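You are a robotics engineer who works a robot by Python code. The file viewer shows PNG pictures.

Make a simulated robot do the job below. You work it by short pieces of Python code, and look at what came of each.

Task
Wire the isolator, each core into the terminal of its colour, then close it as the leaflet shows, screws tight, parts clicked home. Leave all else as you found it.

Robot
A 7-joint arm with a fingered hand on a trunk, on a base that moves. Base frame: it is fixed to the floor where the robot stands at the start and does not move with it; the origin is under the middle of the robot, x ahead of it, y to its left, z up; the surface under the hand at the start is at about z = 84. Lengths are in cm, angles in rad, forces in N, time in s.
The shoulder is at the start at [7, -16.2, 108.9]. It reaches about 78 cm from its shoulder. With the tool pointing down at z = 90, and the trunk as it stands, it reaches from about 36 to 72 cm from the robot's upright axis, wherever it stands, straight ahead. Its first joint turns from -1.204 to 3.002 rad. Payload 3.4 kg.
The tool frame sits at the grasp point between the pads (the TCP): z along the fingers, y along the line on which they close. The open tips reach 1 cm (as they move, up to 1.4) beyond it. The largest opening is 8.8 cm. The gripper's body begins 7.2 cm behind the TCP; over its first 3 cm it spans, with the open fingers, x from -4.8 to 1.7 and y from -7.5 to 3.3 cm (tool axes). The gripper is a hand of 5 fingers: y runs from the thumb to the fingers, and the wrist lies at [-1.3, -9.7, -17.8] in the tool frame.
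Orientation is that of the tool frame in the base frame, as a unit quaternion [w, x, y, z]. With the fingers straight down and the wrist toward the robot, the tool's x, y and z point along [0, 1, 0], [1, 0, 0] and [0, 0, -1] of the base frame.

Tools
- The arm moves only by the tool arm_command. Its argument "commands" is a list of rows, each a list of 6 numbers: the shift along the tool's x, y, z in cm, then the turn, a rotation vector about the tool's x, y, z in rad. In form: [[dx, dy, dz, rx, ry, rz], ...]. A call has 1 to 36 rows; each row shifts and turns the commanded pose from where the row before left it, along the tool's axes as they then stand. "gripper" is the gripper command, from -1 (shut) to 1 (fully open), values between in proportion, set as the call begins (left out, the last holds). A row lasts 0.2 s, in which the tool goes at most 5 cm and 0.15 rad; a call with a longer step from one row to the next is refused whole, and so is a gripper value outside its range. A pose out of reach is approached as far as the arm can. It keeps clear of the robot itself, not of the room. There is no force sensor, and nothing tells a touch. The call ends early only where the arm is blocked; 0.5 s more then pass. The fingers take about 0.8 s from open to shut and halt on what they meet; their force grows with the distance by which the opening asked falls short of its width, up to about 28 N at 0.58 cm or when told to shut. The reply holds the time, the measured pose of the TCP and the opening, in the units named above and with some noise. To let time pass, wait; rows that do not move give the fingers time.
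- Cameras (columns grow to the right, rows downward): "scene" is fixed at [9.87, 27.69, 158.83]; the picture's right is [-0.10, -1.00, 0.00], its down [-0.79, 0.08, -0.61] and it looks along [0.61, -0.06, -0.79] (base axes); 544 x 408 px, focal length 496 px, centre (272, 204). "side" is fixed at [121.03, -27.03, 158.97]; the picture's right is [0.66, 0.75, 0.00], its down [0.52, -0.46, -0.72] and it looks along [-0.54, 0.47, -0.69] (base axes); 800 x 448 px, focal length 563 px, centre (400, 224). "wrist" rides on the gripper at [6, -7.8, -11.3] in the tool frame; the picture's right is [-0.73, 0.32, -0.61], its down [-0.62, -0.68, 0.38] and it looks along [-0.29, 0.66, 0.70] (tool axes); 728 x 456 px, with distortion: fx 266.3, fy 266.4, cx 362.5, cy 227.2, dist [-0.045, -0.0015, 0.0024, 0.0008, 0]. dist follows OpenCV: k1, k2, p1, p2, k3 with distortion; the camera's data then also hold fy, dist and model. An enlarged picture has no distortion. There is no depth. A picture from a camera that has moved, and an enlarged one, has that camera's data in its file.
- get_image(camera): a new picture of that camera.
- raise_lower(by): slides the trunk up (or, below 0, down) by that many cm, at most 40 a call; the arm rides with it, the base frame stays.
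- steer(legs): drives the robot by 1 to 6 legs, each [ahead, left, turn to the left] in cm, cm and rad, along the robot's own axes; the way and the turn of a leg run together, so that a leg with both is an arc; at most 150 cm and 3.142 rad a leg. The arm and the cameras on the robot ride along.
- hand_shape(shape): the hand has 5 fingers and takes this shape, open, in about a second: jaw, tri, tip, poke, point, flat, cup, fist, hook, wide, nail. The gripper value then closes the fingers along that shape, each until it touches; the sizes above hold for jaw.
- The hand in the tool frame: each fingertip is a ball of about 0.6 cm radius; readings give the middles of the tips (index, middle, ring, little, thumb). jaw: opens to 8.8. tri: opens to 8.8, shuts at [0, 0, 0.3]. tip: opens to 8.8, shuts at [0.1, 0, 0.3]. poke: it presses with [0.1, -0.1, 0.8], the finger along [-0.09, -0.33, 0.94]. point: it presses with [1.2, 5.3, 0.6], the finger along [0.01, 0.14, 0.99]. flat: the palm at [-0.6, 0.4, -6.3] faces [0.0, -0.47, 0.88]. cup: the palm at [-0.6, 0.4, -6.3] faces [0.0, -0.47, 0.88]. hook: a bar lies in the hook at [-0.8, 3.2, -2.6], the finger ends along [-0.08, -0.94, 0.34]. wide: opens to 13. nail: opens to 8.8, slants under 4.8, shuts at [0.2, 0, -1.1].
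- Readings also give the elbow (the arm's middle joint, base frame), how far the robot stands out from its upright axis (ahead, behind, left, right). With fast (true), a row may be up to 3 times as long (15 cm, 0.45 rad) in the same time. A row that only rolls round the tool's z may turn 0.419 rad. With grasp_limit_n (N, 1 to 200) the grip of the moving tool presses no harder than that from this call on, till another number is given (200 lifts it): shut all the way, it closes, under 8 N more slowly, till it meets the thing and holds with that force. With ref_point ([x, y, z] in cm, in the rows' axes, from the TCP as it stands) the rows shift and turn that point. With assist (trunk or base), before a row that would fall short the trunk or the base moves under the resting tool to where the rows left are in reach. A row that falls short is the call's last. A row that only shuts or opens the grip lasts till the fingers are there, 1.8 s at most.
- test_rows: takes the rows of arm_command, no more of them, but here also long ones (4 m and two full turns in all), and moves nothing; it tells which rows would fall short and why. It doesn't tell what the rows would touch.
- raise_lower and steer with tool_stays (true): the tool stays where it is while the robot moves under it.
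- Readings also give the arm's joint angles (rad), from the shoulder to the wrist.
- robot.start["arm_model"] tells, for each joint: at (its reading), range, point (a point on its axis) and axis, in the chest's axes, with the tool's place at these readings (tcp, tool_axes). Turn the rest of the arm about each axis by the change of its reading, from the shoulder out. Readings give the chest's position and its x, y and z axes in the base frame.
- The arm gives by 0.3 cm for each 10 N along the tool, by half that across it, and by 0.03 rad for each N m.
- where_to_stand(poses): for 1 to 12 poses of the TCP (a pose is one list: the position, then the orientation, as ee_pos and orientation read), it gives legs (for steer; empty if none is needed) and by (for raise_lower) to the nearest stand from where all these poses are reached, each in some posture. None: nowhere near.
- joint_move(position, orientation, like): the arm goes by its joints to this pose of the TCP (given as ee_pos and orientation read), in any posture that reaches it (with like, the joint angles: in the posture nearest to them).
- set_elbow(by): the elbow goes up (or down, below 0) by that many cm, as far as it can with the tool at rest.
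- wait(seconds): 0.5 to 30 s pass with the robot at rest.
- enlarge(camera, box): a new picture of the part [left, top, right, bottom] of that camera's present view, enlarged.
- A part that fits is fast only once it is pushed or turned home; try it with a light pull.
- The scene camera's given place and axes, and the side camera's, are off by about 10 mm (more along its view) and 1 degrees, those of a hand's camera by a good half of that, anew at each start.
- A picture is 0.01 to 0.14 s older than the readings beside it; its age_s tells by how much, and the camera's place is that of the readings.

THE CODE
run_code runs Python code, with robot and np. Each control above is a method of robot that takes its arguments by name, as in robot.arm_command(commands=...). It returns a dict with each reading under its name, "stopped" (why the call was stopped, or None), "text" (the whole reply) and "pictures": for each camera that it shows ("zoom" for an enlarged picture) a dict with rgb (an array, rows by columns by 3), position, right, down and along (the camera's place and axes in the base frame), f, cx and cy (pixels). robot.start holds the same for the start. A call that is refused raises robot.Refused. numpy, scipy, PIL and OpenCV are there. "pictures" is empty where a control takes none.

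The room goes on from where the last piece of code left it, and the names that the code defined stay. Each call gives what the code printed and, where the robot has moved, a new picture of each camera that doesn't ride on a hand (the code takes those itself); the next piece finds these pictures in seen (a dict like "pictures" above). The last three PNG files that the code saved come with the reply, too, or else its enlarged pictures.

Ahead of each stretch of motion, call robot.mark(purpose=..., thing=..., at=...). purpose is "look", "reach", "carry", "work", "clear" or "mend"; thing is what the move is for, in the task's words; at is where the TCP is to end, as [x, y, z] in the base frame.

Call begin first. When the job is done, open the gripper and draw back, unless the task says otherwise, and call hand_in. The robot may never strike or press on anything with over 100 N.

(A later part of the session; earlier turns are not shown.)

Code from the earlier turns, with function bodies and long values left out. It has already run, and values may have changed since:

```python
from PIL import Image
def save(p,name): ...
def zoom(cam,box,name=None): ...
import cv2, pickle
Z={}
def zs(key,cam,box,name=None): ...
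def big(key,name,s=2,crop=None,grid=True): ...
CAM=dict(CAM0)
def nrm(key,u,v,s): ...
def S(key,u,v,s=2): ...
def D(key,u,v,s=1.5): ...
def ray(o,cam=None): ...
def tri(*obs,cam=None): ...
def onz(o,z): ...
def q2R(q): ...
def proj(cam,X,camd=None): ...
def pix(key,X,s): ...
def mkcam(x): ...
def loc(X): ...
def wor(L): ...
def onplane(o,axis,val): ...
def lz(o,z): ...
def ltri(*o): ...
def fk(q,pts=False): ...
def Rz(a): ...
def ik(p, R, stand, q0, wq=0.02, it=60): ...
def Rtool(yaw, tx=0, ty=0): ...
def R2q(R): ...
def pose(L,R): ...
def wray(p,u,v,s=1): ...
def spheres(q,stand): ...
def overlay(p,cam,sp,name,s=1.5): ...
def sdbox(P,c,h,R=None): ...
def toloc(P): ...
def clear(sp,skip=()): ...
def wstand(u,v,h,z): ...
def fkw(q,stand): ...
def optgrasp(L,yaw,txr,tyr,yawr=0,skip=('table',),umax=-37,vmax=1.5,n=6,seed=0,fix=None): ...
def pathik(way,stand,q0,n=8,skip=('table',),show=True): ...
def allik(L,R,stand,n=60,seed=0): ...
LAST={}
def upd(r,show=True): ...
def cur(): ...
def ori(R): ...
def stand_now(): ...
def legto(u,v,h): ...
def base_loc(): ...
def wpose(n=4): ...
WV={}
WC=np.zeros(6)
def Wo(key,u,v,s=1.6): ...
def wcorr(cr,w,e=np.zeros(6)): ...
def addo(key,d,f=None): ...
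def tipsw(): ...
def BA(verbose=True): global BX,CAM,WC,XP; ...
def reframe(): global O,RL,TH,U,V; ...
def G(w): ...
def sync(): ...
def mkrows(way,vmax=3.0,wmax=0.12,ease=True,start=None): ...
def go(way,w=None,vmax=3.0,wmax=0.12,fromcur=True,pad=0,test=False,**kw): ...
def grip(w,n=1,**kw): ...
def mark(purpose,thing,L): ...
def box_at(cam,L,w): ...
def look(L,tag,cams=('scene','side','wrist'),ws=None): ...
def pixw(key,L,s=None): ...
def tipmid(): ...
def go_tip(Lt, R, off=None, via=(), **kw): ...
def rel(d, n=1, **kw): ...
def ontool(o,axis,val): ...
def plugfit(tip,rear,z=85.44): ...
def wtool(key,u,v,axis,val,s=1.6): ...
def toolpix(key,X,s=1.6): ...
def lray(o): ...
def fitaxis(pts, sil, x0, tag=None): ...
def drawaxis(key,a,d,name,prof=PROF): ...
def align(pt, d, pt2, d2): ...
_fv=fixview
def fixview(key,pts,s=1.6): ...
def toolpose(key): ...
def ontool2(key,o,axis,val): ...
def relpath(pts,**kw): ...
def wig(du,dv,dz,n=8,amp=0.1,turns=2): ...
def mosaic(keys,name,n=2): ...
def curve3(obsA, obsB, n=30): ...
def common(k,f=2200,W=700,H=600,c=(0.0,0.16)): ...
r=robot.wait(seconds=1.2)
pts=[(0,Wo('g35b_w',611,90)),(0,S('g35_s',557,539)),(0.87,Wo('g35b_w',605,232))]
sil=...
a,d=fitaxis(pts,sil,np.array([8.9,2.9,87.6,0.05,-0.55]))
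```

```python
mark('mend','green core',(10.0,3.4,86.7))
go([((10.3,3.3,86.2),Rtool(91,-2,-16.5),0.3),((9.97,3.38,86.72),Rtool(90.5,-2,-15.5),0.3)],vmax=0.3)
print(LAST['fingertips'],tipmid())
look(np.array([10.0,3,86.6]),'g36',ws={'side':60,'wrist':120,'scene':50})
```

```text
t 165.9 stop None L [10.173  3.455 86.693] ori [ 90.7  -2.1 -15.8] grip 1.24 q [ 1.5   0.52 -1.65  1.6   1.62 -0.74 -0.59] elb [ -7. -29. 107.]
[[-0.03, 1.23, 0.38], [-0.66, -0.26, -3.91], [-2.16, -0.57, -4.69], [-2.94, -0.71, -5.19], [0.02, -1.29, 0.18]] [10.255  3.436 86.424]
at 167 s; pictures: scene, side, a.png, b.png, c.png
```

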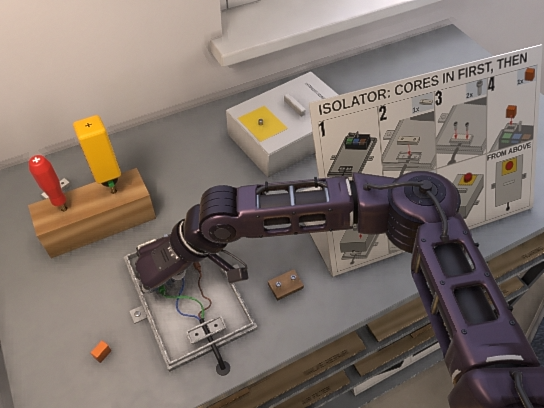

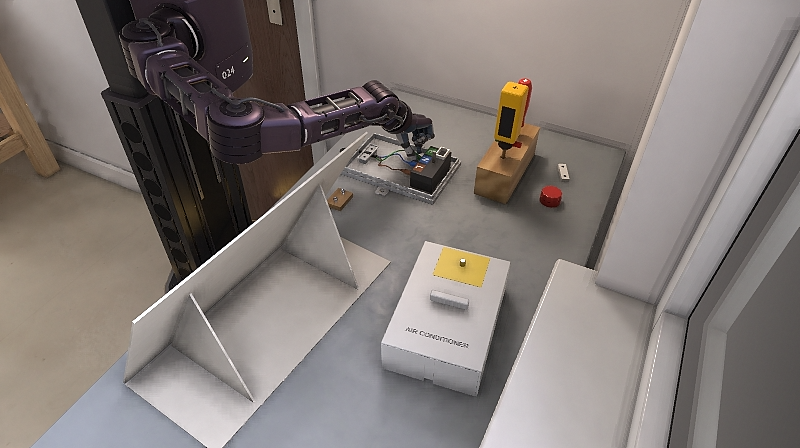

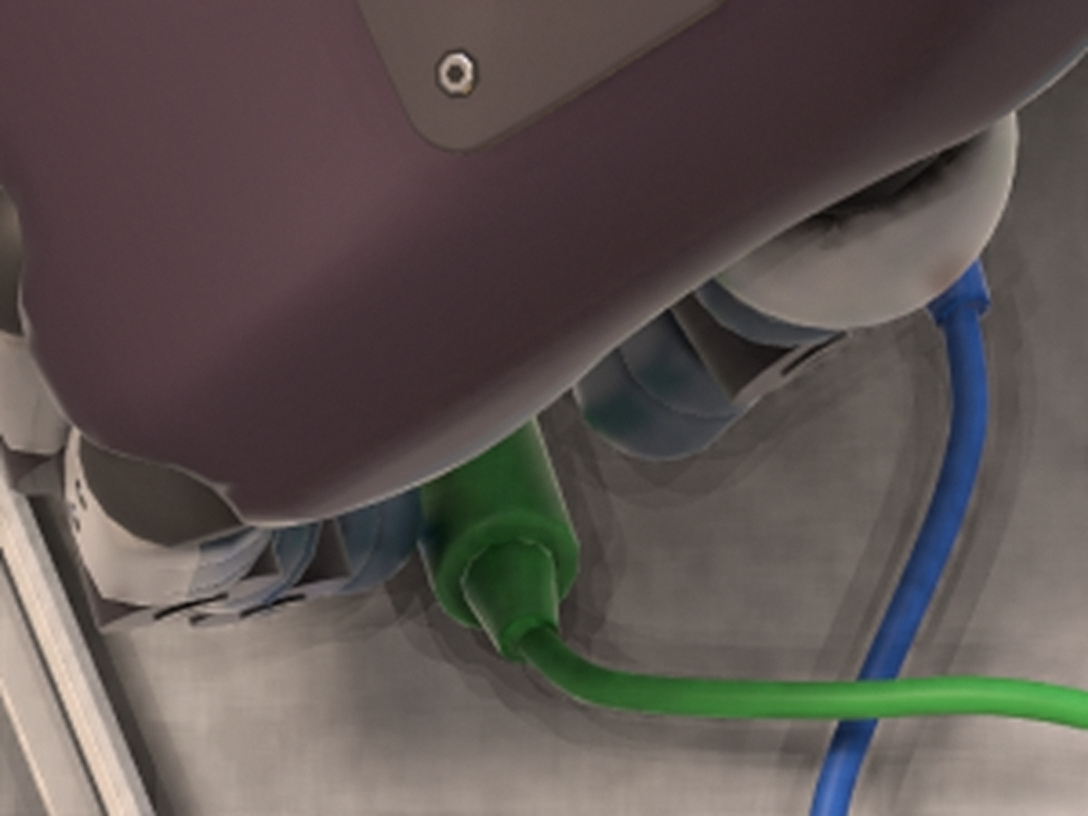

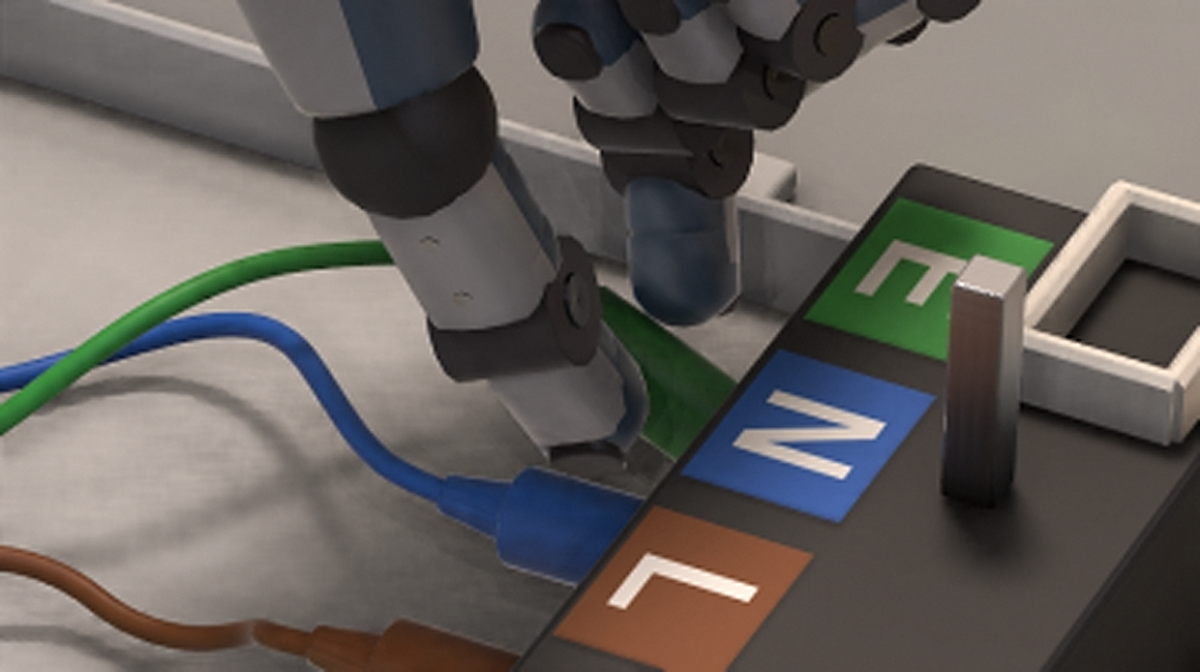

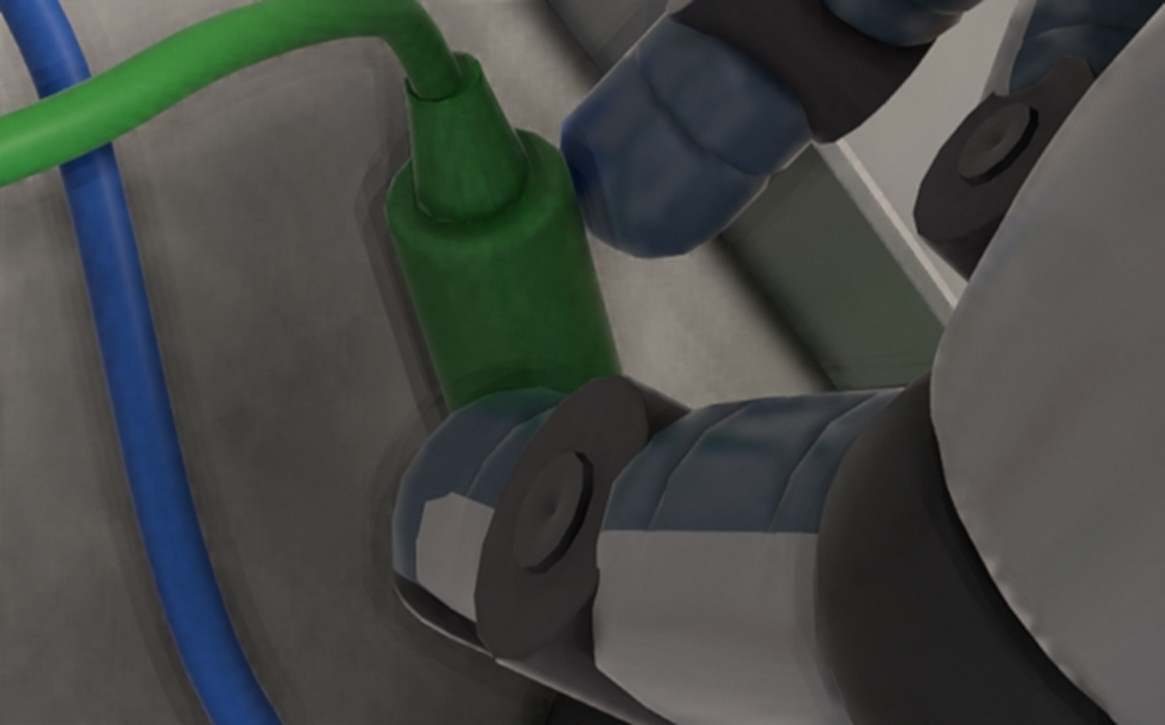

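```python
pts=[(0,Wo('g36_w',443,82)),(0,S('g36_s',530,642)),(0.87,Wo('g36_w',474,184)),(0.87,S('g36_s',507,572))]
sil=[(0.53,D('g36_d',610,291)),(0.53,D('g36_d',730,383)),(0.53,D('g36_d',645,437)),(0.53,D('g36_d',675,458)),(0.53,Wo('g36_w',397,255)),(0.53,Wo('g36_w',447,408)),(0.53,Wo('g36_w',577,200)),(0.53,Wo('g36_w',620,370)),(0.53,S('g36_s',537,420)),(0.53,S('g36_s',573,525))]
a,d=fitaxis(pts,sil,np.array([8.6,3.6,86.9,0.05,-0.45]))
drawaxis('g36_d',a,d,'a.png');drawaxis('g36_w',a,d,'b.png')
ix,e=ltri(D('g36_d',686,275),Wo('g36_w',645,178));print('idx',ix,e,[loc(t) for t in tipsw()][::4])
s_=(ix-a)@d;print('s',s_,ix-a-s_*d)
print(a+1.55*d)
```

```text
rear [ 8.418  3.783 86.406] tip [12.464  3.476 84.895] yaw,pitch [ -4.3 -20.4] sd [0.9 1. ] res 0.071
idx [10.048  4.58  86.517] 0.087 [array([10.291,  4.699, 86.38 ]), array([10.218,  2.173, 86.467])]
s 1.4286171408253086 [0.296 0.898 0.609]
[ 9.866  3.673 85.865]
at 167 s; pictures: a.png, b.png
```

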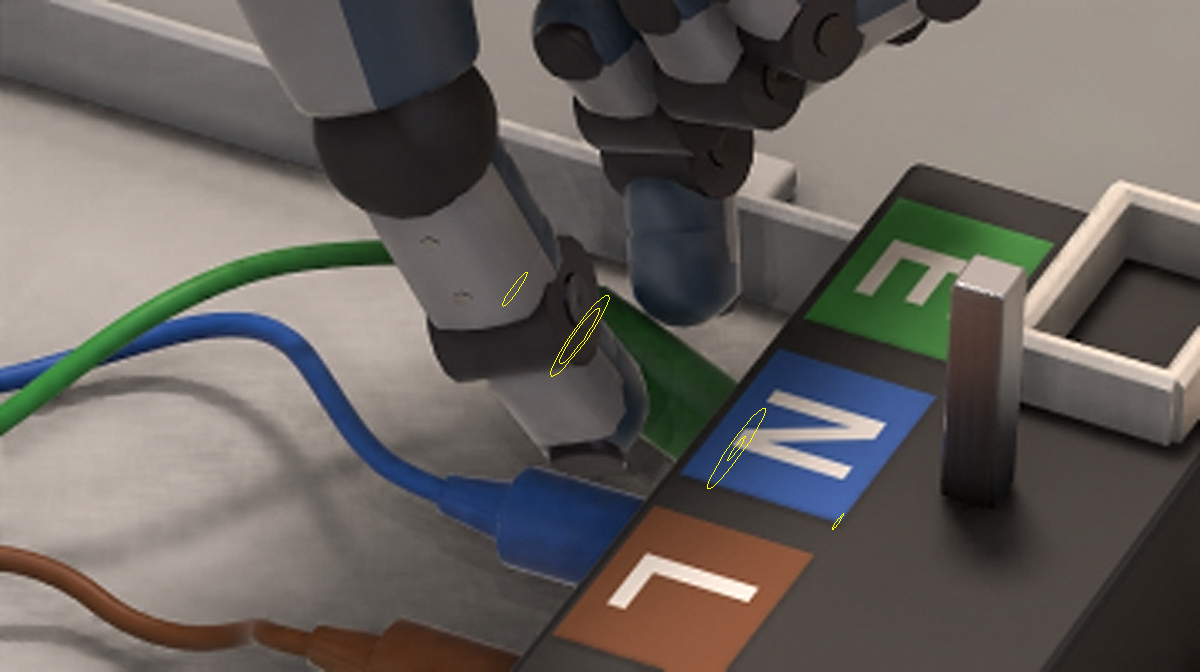

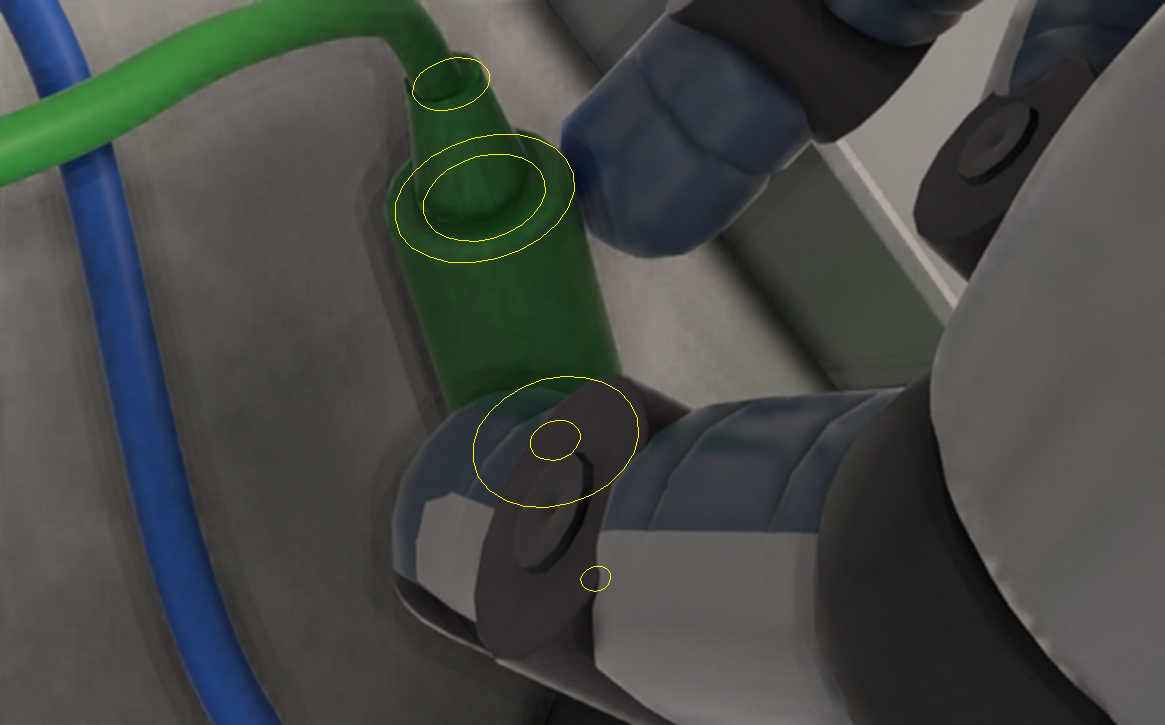

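```python
zs('g36c_w','wrist',box_at('wrist',np.array([11.5,-0.5,87.2]),230))
def marks(key,name,names=None,s=1.6):
    im=cv2.resize(np.asarray(Z[key]['rgb']).astype(np.uint8),None,fx=s,fy=s,interpolation=cv2.INTER_CUBIC)
    for n in (names or XP):
        p=pixw(key,loc(XP[n]))
        if 0<p[0]<im.shape[1] and 0<p[1]<im.shape[0]: cv2.drawMarker(im,tuple(int(x) for x in p),(255,0,0),0,8)
    Image.fromarray(im).save(name)
def autofix(key,s=1.6,show=None):
    # find the coloured labels' corners near their predicted places
    im=cv2.resize(np.asarray(Z[key]['rgb']).astype(np.uint8),None,fx=s,fy=s,interpolation=cv2.INTER_CUBIC).astype(float)
    vid=Wo(key,0,0)[0];CAM[vid]=wcorr(WV[vid],WC);out=[]
    R_,G_,B_=im[...,0],im[...,1],im[...,2]
    M={'N':(B_-R_)>35,'L':(R_-B_)>38}
    for lab in 'NL':
        nm=[lab+'_'+c for c in ('TL','TR','BR','BL')];P=np.array([pixw(key,loc(XP[n])) for n in nm]);c=P.mean(0)
        n_,lb=cv2.connectedComponents(M[lab].astype(np.uint8))
        poly=np.zeros(lb.shape,np.uint8);cv2.fillPoly(poly,[P.astype(np.int32)],1)
        cnt=np.bincount(lb[poly>0],minlength=n_);cnt[0]=0
        if cnt.max()<200: continue
        ys,xs=np.nonzero(lb==cnt.argmax());Q=np.c_[xs,ys]+0.5
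        for i,n in enumerate(nm):
            if not(15<P[i,0]<im.shape[1]-15 and 25<P[i,1]<im.shape[0]-25): continue
            e1=P[i]-P[i-1];e2=P[i]-P[(i+1)%4];dv=e1/np.linalg.norm(e1)+e2/np.linalg.norm(e2)
            q=Q[(Q@dv).argmax()]
            if np.linalg.norm(q-P[i])<28: out.append((n,tuple(q)))
    d=dict(out);print(d,end=' ')
    if d: _fv(key,d,s)
    if show: marks(key,show)
autofix('g36c_w',show='a.png')
pts=[(0,Wo('g36_w',443,82)),(0,S('g36_s',530,642)),(0.87,Wo('g36_w',474,184)),(0.87,S('g36_s',507,572))]
sil=[(0.53,D('g36_d',610,291)),(0.53,D('g36_d',730,383)),(0.53,D('g36_d',645,437)),(0.53,D('g36_d',675,458)),(0.53,Wo('g36_w',397,255)),(0.53,Wo('g36_w',447,408)),(0.53,Wo('g36_w',577,200)),(0.53,Wo('g36_w',620,370)),(0.53,S('g36_s',537,420)),(0.53,S('g36_s',573,525))]
a,d=fitaxis(pts,sil,np.array([8.6,3.6,86.9,0.05,-0.45]));print(a+1.55*d)
```

```text
{'N_TL': (np.float64(883.5), np.float64(351.5)), 'N_TR': (np.float64(849.5), np.float64(599.5)), 'N_BR': (np.float64(765.5), np.float64(518.5)), 'N_BL': (np.float64(812.5), np.float64(269.5)), 'L_TL': (np.float64(839.5), np.float64(673.5)), 'L_BL': (np.float64(751.5), np.float64(596.5))} view fix [0.016 0.067 0.05 ] res [ 0.2  1.9 -0.1 -2.7  0.3  1.8  0.2 -1.9 -0.8 -0.3  0.6  0.8]
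rear [ 8.355  3.787 86.539] tip [12.38   3.447 84.98 ] yaw,pitch [ -4.8 -21.1] sd [0.9 1. ] res 0.063
[ 9.796  3.665 85.981]
at 167 s; pictures: a.png
```

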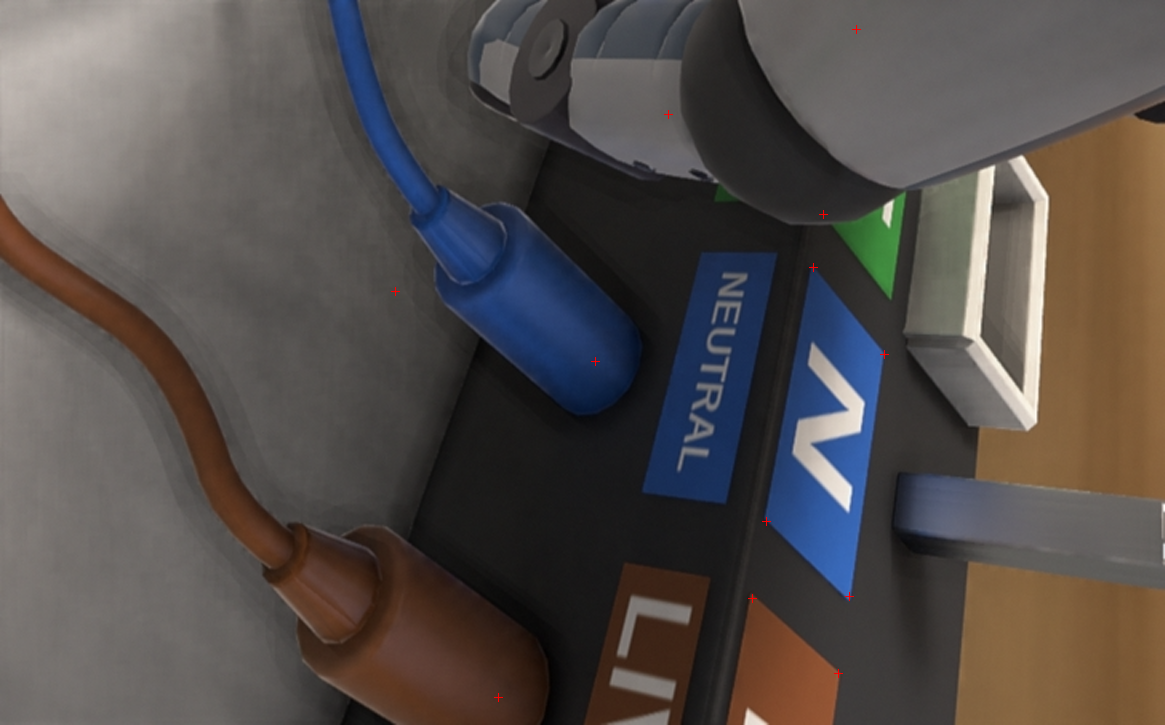

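```python
def truetcp(key):
    vid=Wo(key,0,0)[0];c0=wcorr(WV[vid],WC);c1=CAM[vid];p,R=toolpose(key)
    Q=c1[1]@c0[1].T;return loc(c1[0]+Q@(p-c0[0]))
T=truetcp('g36_w');print(T,loc(toolpose('g36_w')[0]))
P=a+1.55*d;aim=P+np.array([-0.05,0.05,0.17]);dl=aim-T;print(dl)
relpath([dl*np.array([0.5,0.7,0.4]),dl])
look(np.array([10.0,3.5,86.2]),'g37',ws={'side':60,'wrist':120,'scene':50})
zs('g37c_w','wrist',box_at('wrist',np.array([11.5,-0.5,87.2]),230));autofix('g37c_w');print(truetcp('g37_w'),aim)
```

```text
[ 9.976  3.499 86.849] [ 9.968  3.417 86.791]
[-0.23   0.216 -0.698]
t 167.6 stop None L [ 9.825  3.554 86.143] ori [ 90.7  -2.1 -15.8] grip 1.24 q [ 1.49  0.52 -1.66  1.6   1.6  -0.72 -0.58] elb [ -7. -29. 107.]
{'N_TL': (np.float64(891.5), np.float64(341.5)), 'N_TR': (np.float64(865.5), np.float64(598.5)), 'N_BR': (np.float64(783.5), np.float64(517.5)), 'N_BL': (np.float64(822.5), np.float64(257.5)), 'L_TL': (np.float64(856.5), np.float64(674.5)), 'L_BL': (np.float64(773.5), np.float64(599.5))} view fix [-0.015 -0.009  0.013] res [-0.2  0.7 -0.6 -3.2  0.7  2.3  0.3 -1.6 -0.2  0.4 -0.1  1.1]
[ 9.75   3.663 86.179] [ 9.746  3.715 86.151]
at 168 s; pictures: scene, side, a.png, b.png, c.png
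```

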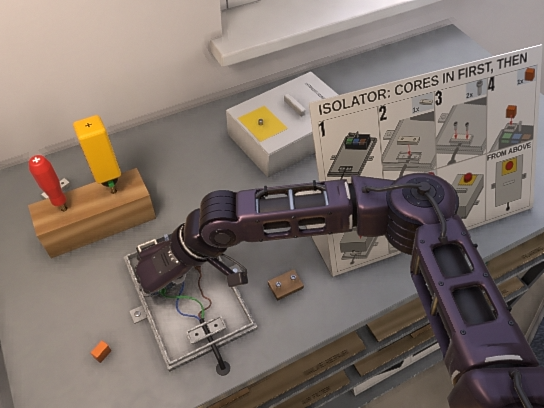

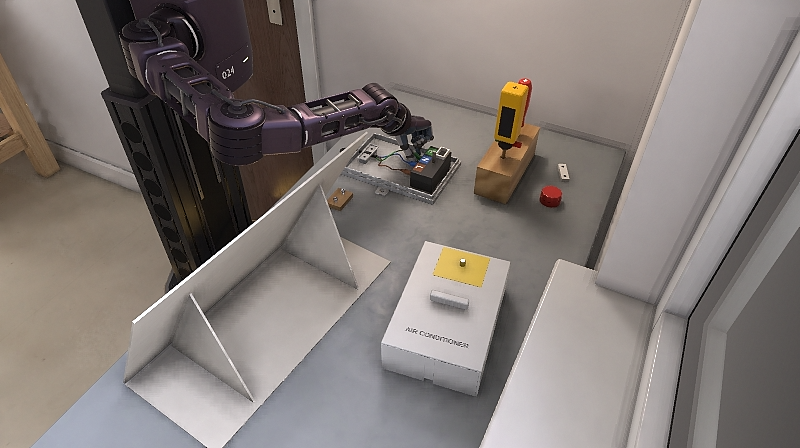

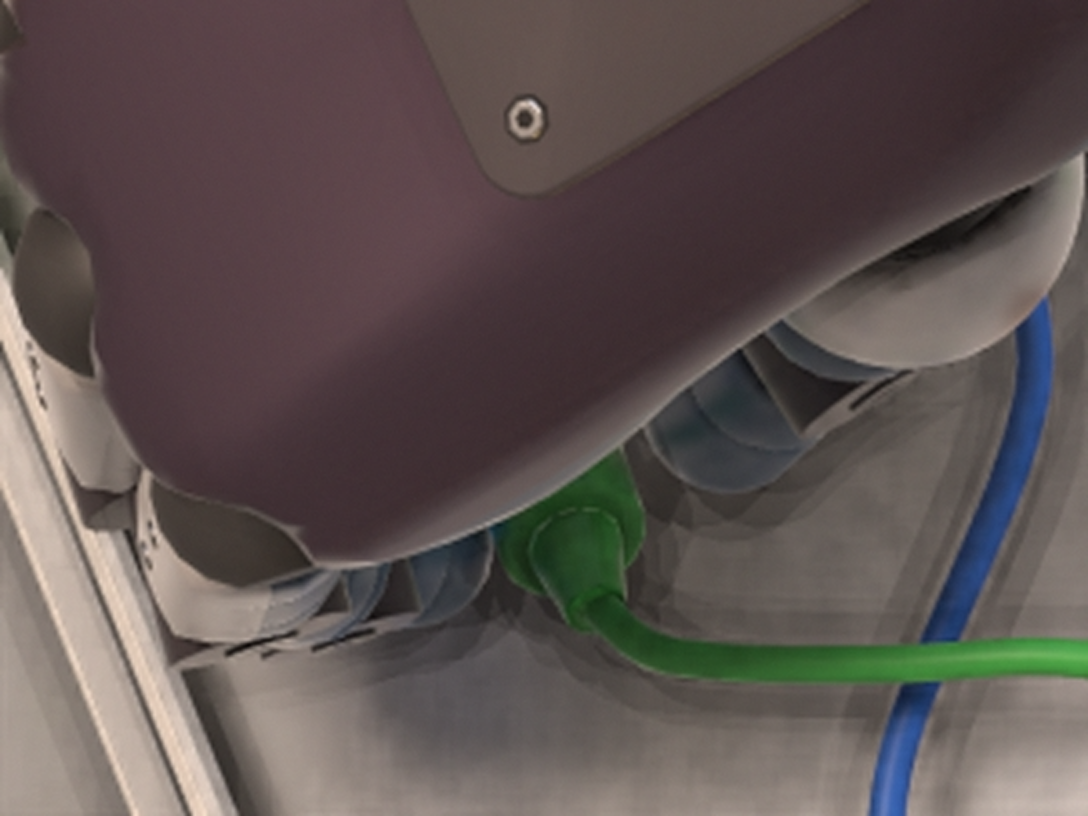

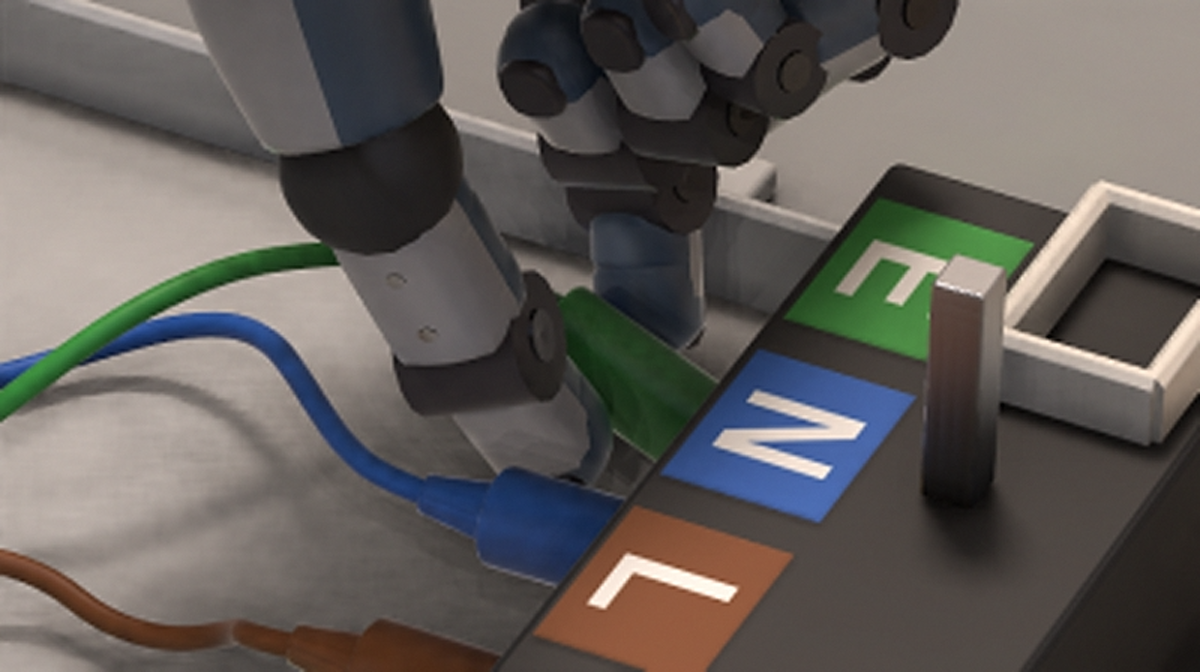

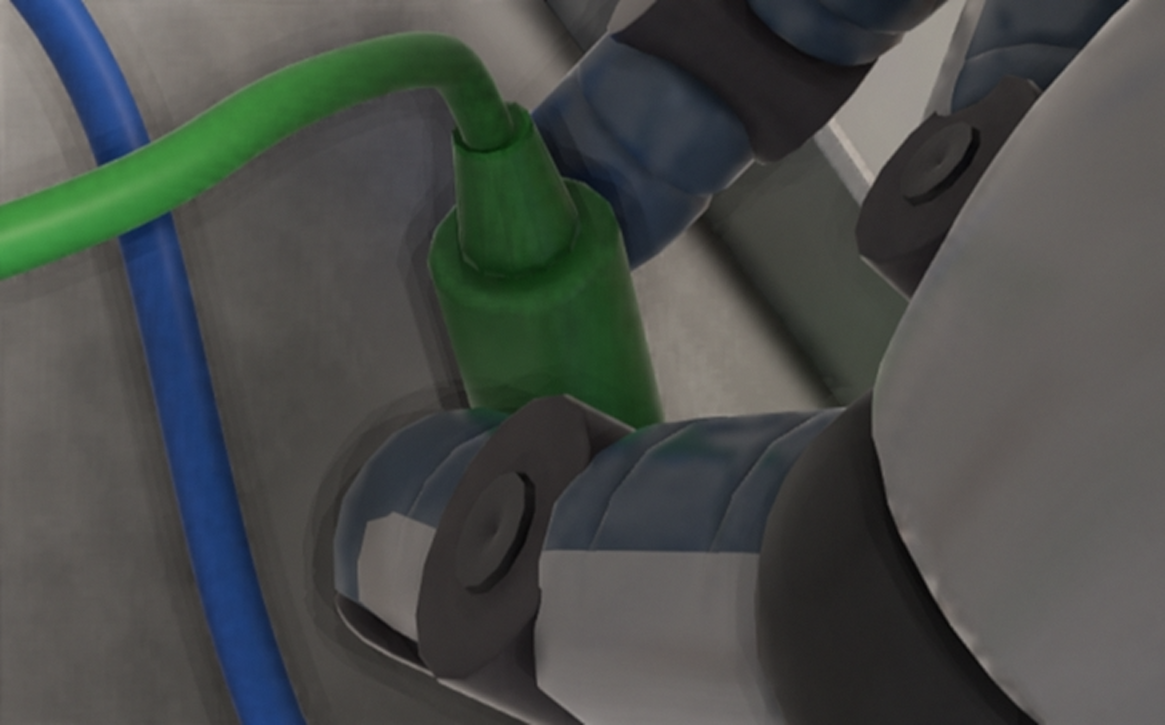

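```python
print(ltri(Wo('g37_w',492,128),S('g37_s',594,610)))
r=grip(0,n=3,grasp_limit_n=5)
look(np.array([10.0,3.5,86.2]),'g38',ws={'side':60,'wrist':120,'scene':50})
zs('g38c_w','wrist',box_at('wrist',np.array([11.5,-0.5,87.2]),230));autofix('g38c_w');print(truetcp('g38_w'))
```

```text
(array([ 8.366,  3.825, 86.475]), np.float64(0.01))
t 168.8 stop None L [ 9.82   3.567 86.153] ori [ 90.7  -2.1 -15.8] grip 0.5 q [ 1.49  0.52 -1.66  1.6   1.6  -0.72 -0.58] elb [ -7. -29. 107.]
tips [[9.68, 4.38, 85.66], [9.86, 2.58, 85.87]] [0.27, 0.8, 0.47] [0.04, -1.0, 0.24]
{'N_TL': (np.float64(890.5), np.float64(337.5)), 'N_TR': (np.float64(863.5), np.float64(596.5)), 'N_BR': (np.float64(783.5), np.float64(517.5)), 'N_BL': (np.float64(821.5), np.float64(254.5)), 'L_TL': (np.float64(856.5), np.float64(672.5)), 'L_BL': (np.float64(771.5), np.float64(597.5))} view fix [-0.005  0.001  0.006] res [-0.1  1.6  0.3 -3.2 -0.2  0.8  0.2 -1.4 -0.9  0.6  0.6  1.5]
[ 9.761  3.694 86.183]
at 169 s; pictures: scene, side, a.png, b.png, c.png
```

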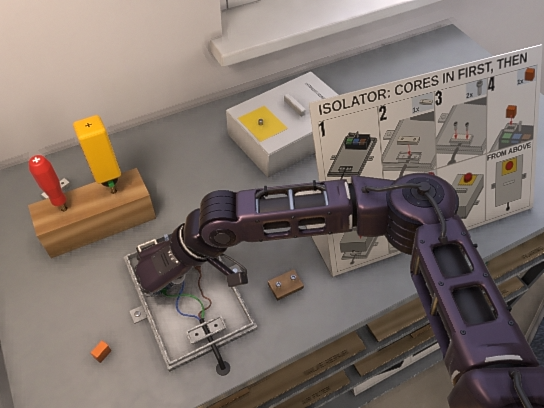

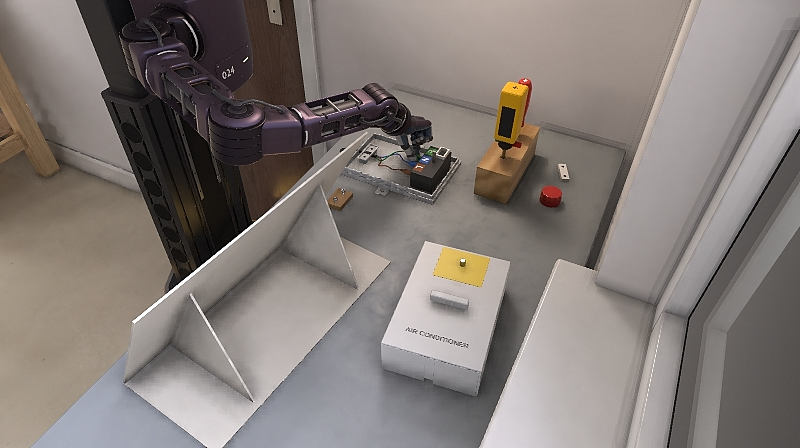

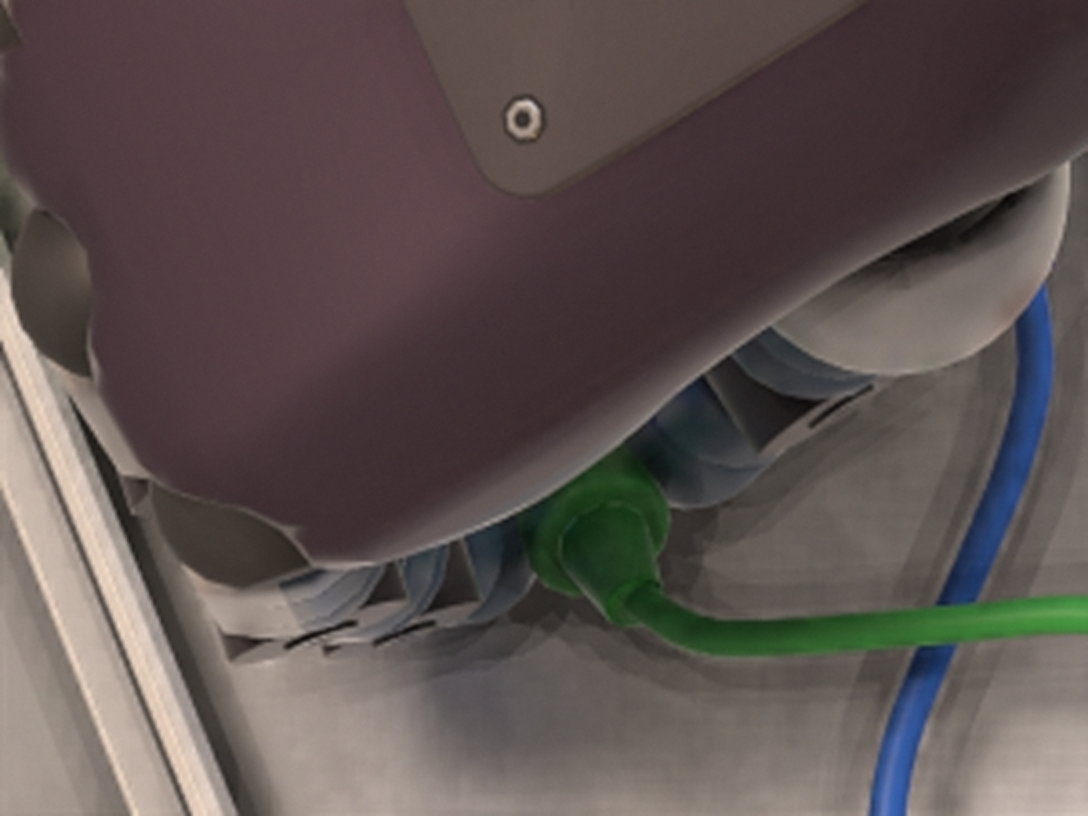

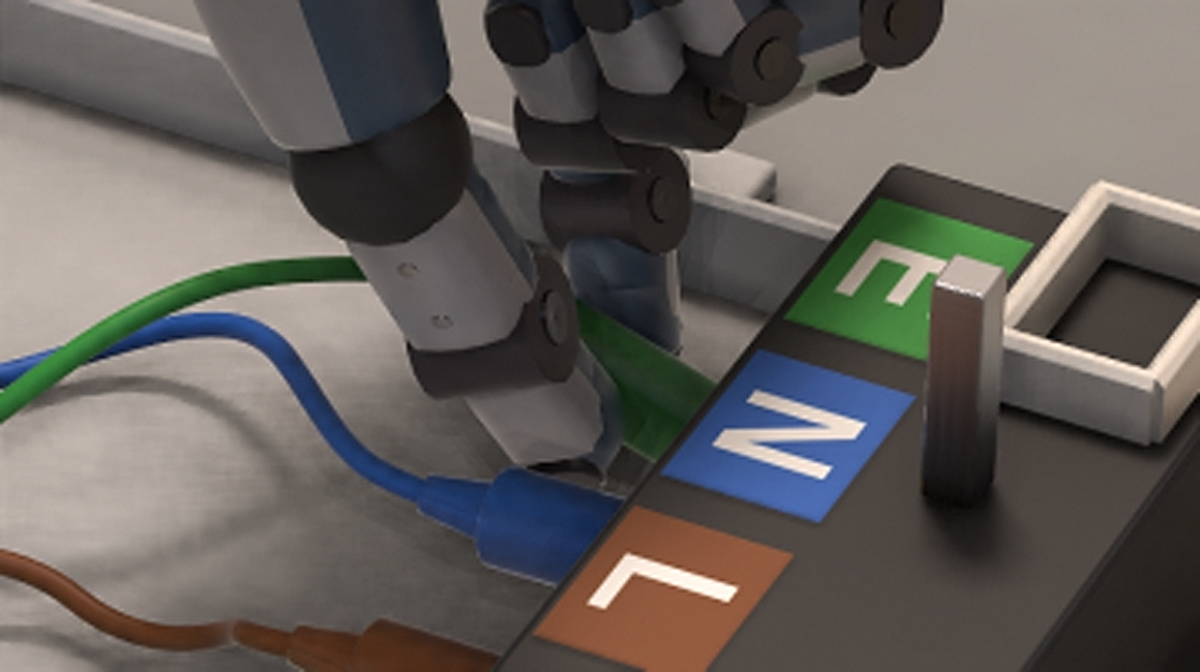

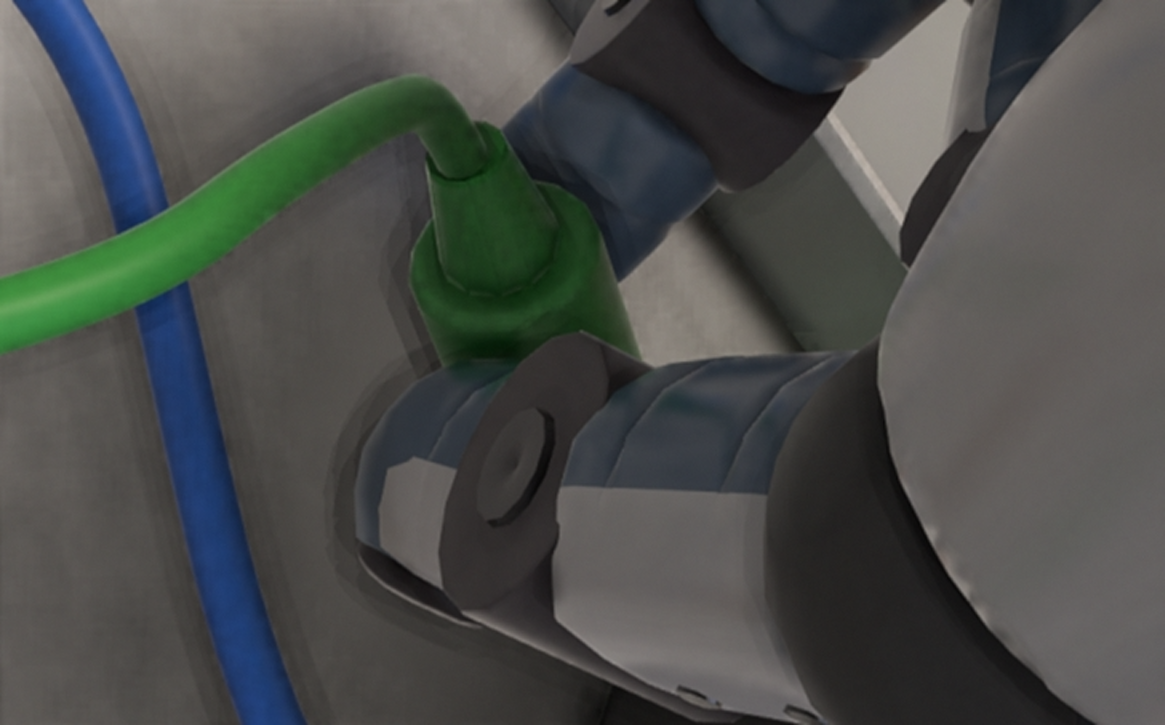

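```python
tl,e=ltri(Wo('g38_w',463,152),S('g38_s',637,603));print(tl,e)
tp=np.array([12.38,3.45,85.0]);dG=(tp-tl)/np.linalg.norm(tp-tl);print(dG,np.linalg.norm(tp-tl))
mark('carry','green core',(9.5,3,86.8))
Lp,Rp=align(tp,dG,(11.0,3.1,87.1),(1,0,0));print(Lp,ori(Rp))
p,R=cur()
way=[(loc(p)+np.array([-0.5,-0.05,0.3]),R,0.3),(Lp,Rp,0.4)]
go(way,vmax=0.4,wmax=0.06,test=True)
go(way,vmax=0.4,wmax=0.06);print(LAST['fingertips'])
look(np.array([9.2,3,87.2]),'g39',ws={'side':50,'wrist':130,'scene':40})
```

```text
[ 8.282  3.523 86.476] 0.005
[ 0.941 -0.017 -0.339] 4.356541570370653
[ 8.199  3.171 87.317] [ 92.3  -1.6 -35.6]
9 every row is in reach
fingertips at the last pose, as now bent (base frame): [[48.2, 39.9, 86.8], [46.9, 37.8, 91.2], [47.7, 37.8, 92.5], [48.2, 37.9, 93.5], [49.1, 38.2, 86.9]]
t 171.0 stop None L [ 8.213  3.23  87.293] ori [ 91.9  -1.9 -35.3] grip 0.56 q [ 1.46  0.62 -1.68  1.93  0.89 -0.67 -0.14] elb [ -9. -32. 106.]
[[0.05, 0.91, 0.31], [-0.76, -0.25, -4.81], [-2.03, -0.37, -5.41], [-3.14, -0.54, -5.8], [-0.03, -0.91, 0.15]]
at 171 s; pictures: scene, side, a.png, b.png, c.png
```

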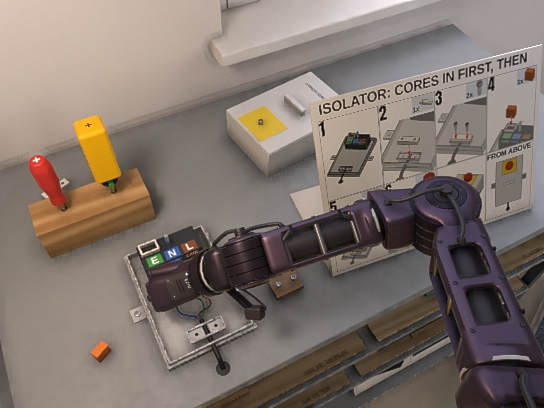

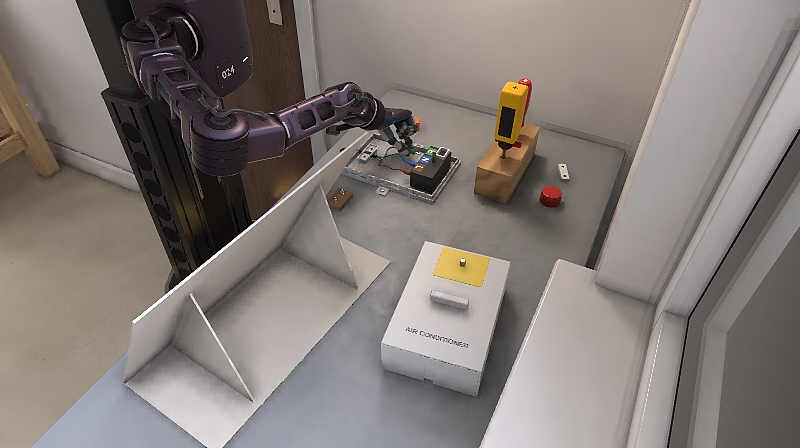

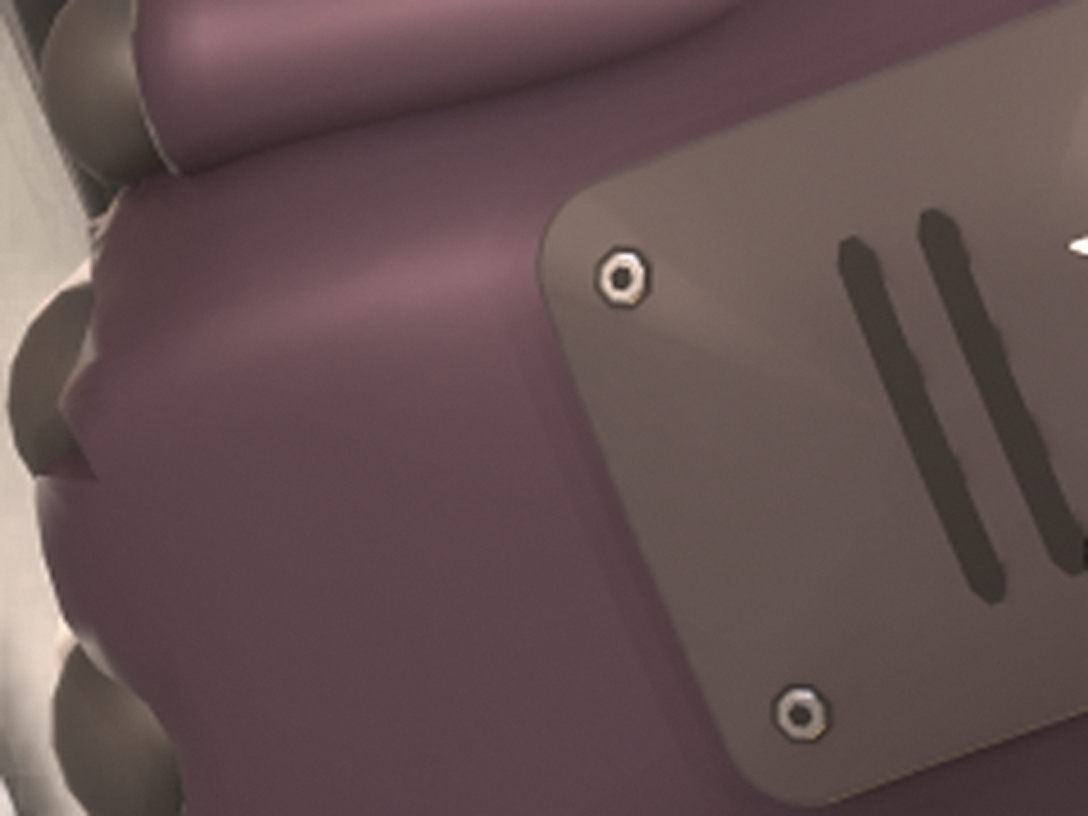

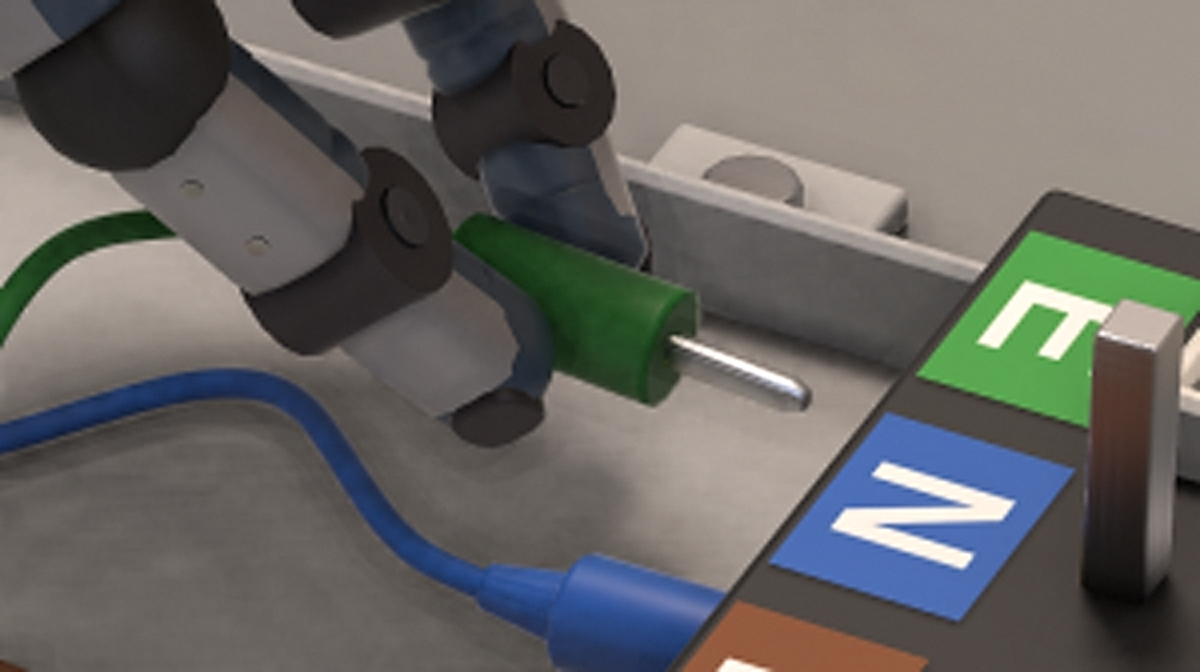

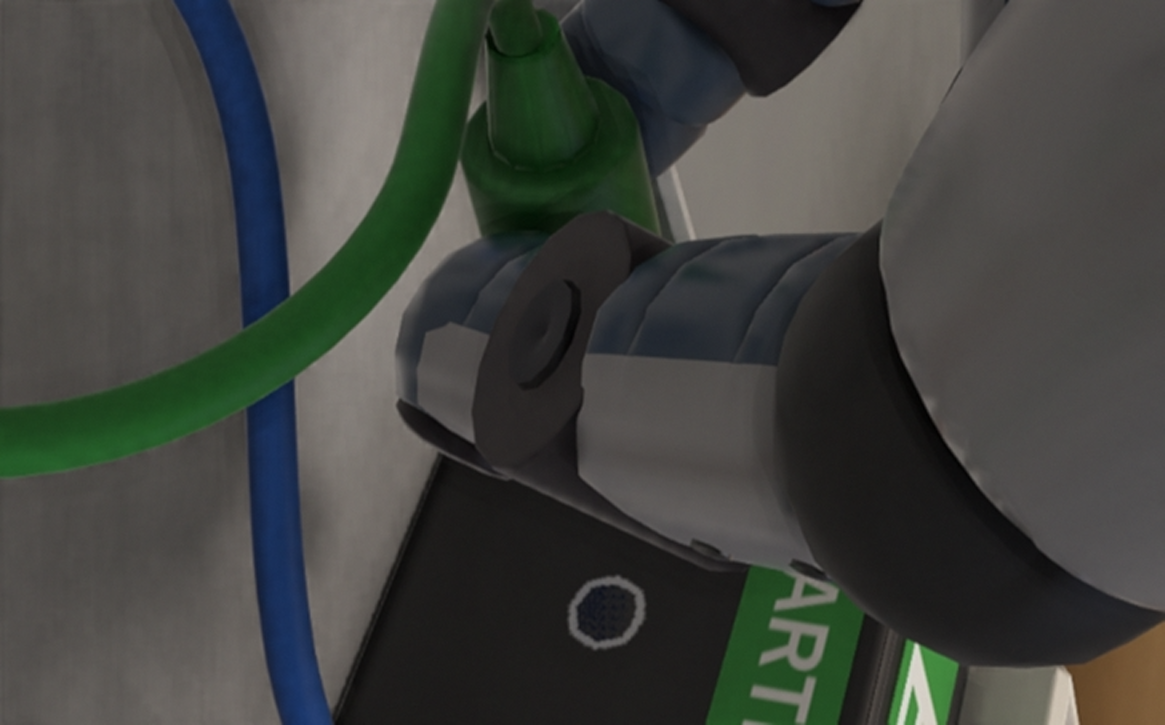

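```python
zs('g39c_w','wrist',box_at('wrist',np.array([12.0,0.0,87.6]),230));autofix('g39c_w',show='a.png');print(truetcp('g39_w'))
zs('g39b_w','wrist',box_at('wrist',np.array([7.4,3.1,87.2]),80));big('g39b_w','b.png',s=1.6)
print(onplane(Wo('g39_w',607,612),0,12.47))
```

```text
{'N_TL': (np.float64(737.5), np.float64(347.5)), 'N_TR': (np.float64(694.5), np.float64(557.5)), 'N_BR': (np.float64(668.5), np.float64(507.5)), 'N_BL': (np.float64(717.5), np.float64(289.5)), 'L_TL': (np.float64(681.5), np.float64(620.5)), 'L_BL': (np.float64(654.5), np.float64(571.5))} view fix [ 0.037 -0.114  0.046] res [ 0.5  3.1  0.5 -0.4 -0.4 -0.4  0.4 -1.8 -0.   0.1 -0.6  0.2]
[ 8.211  3.368 87.448]
[12.47   3.003 86.662]
at 171 s; pictures: a.png, b.png
```

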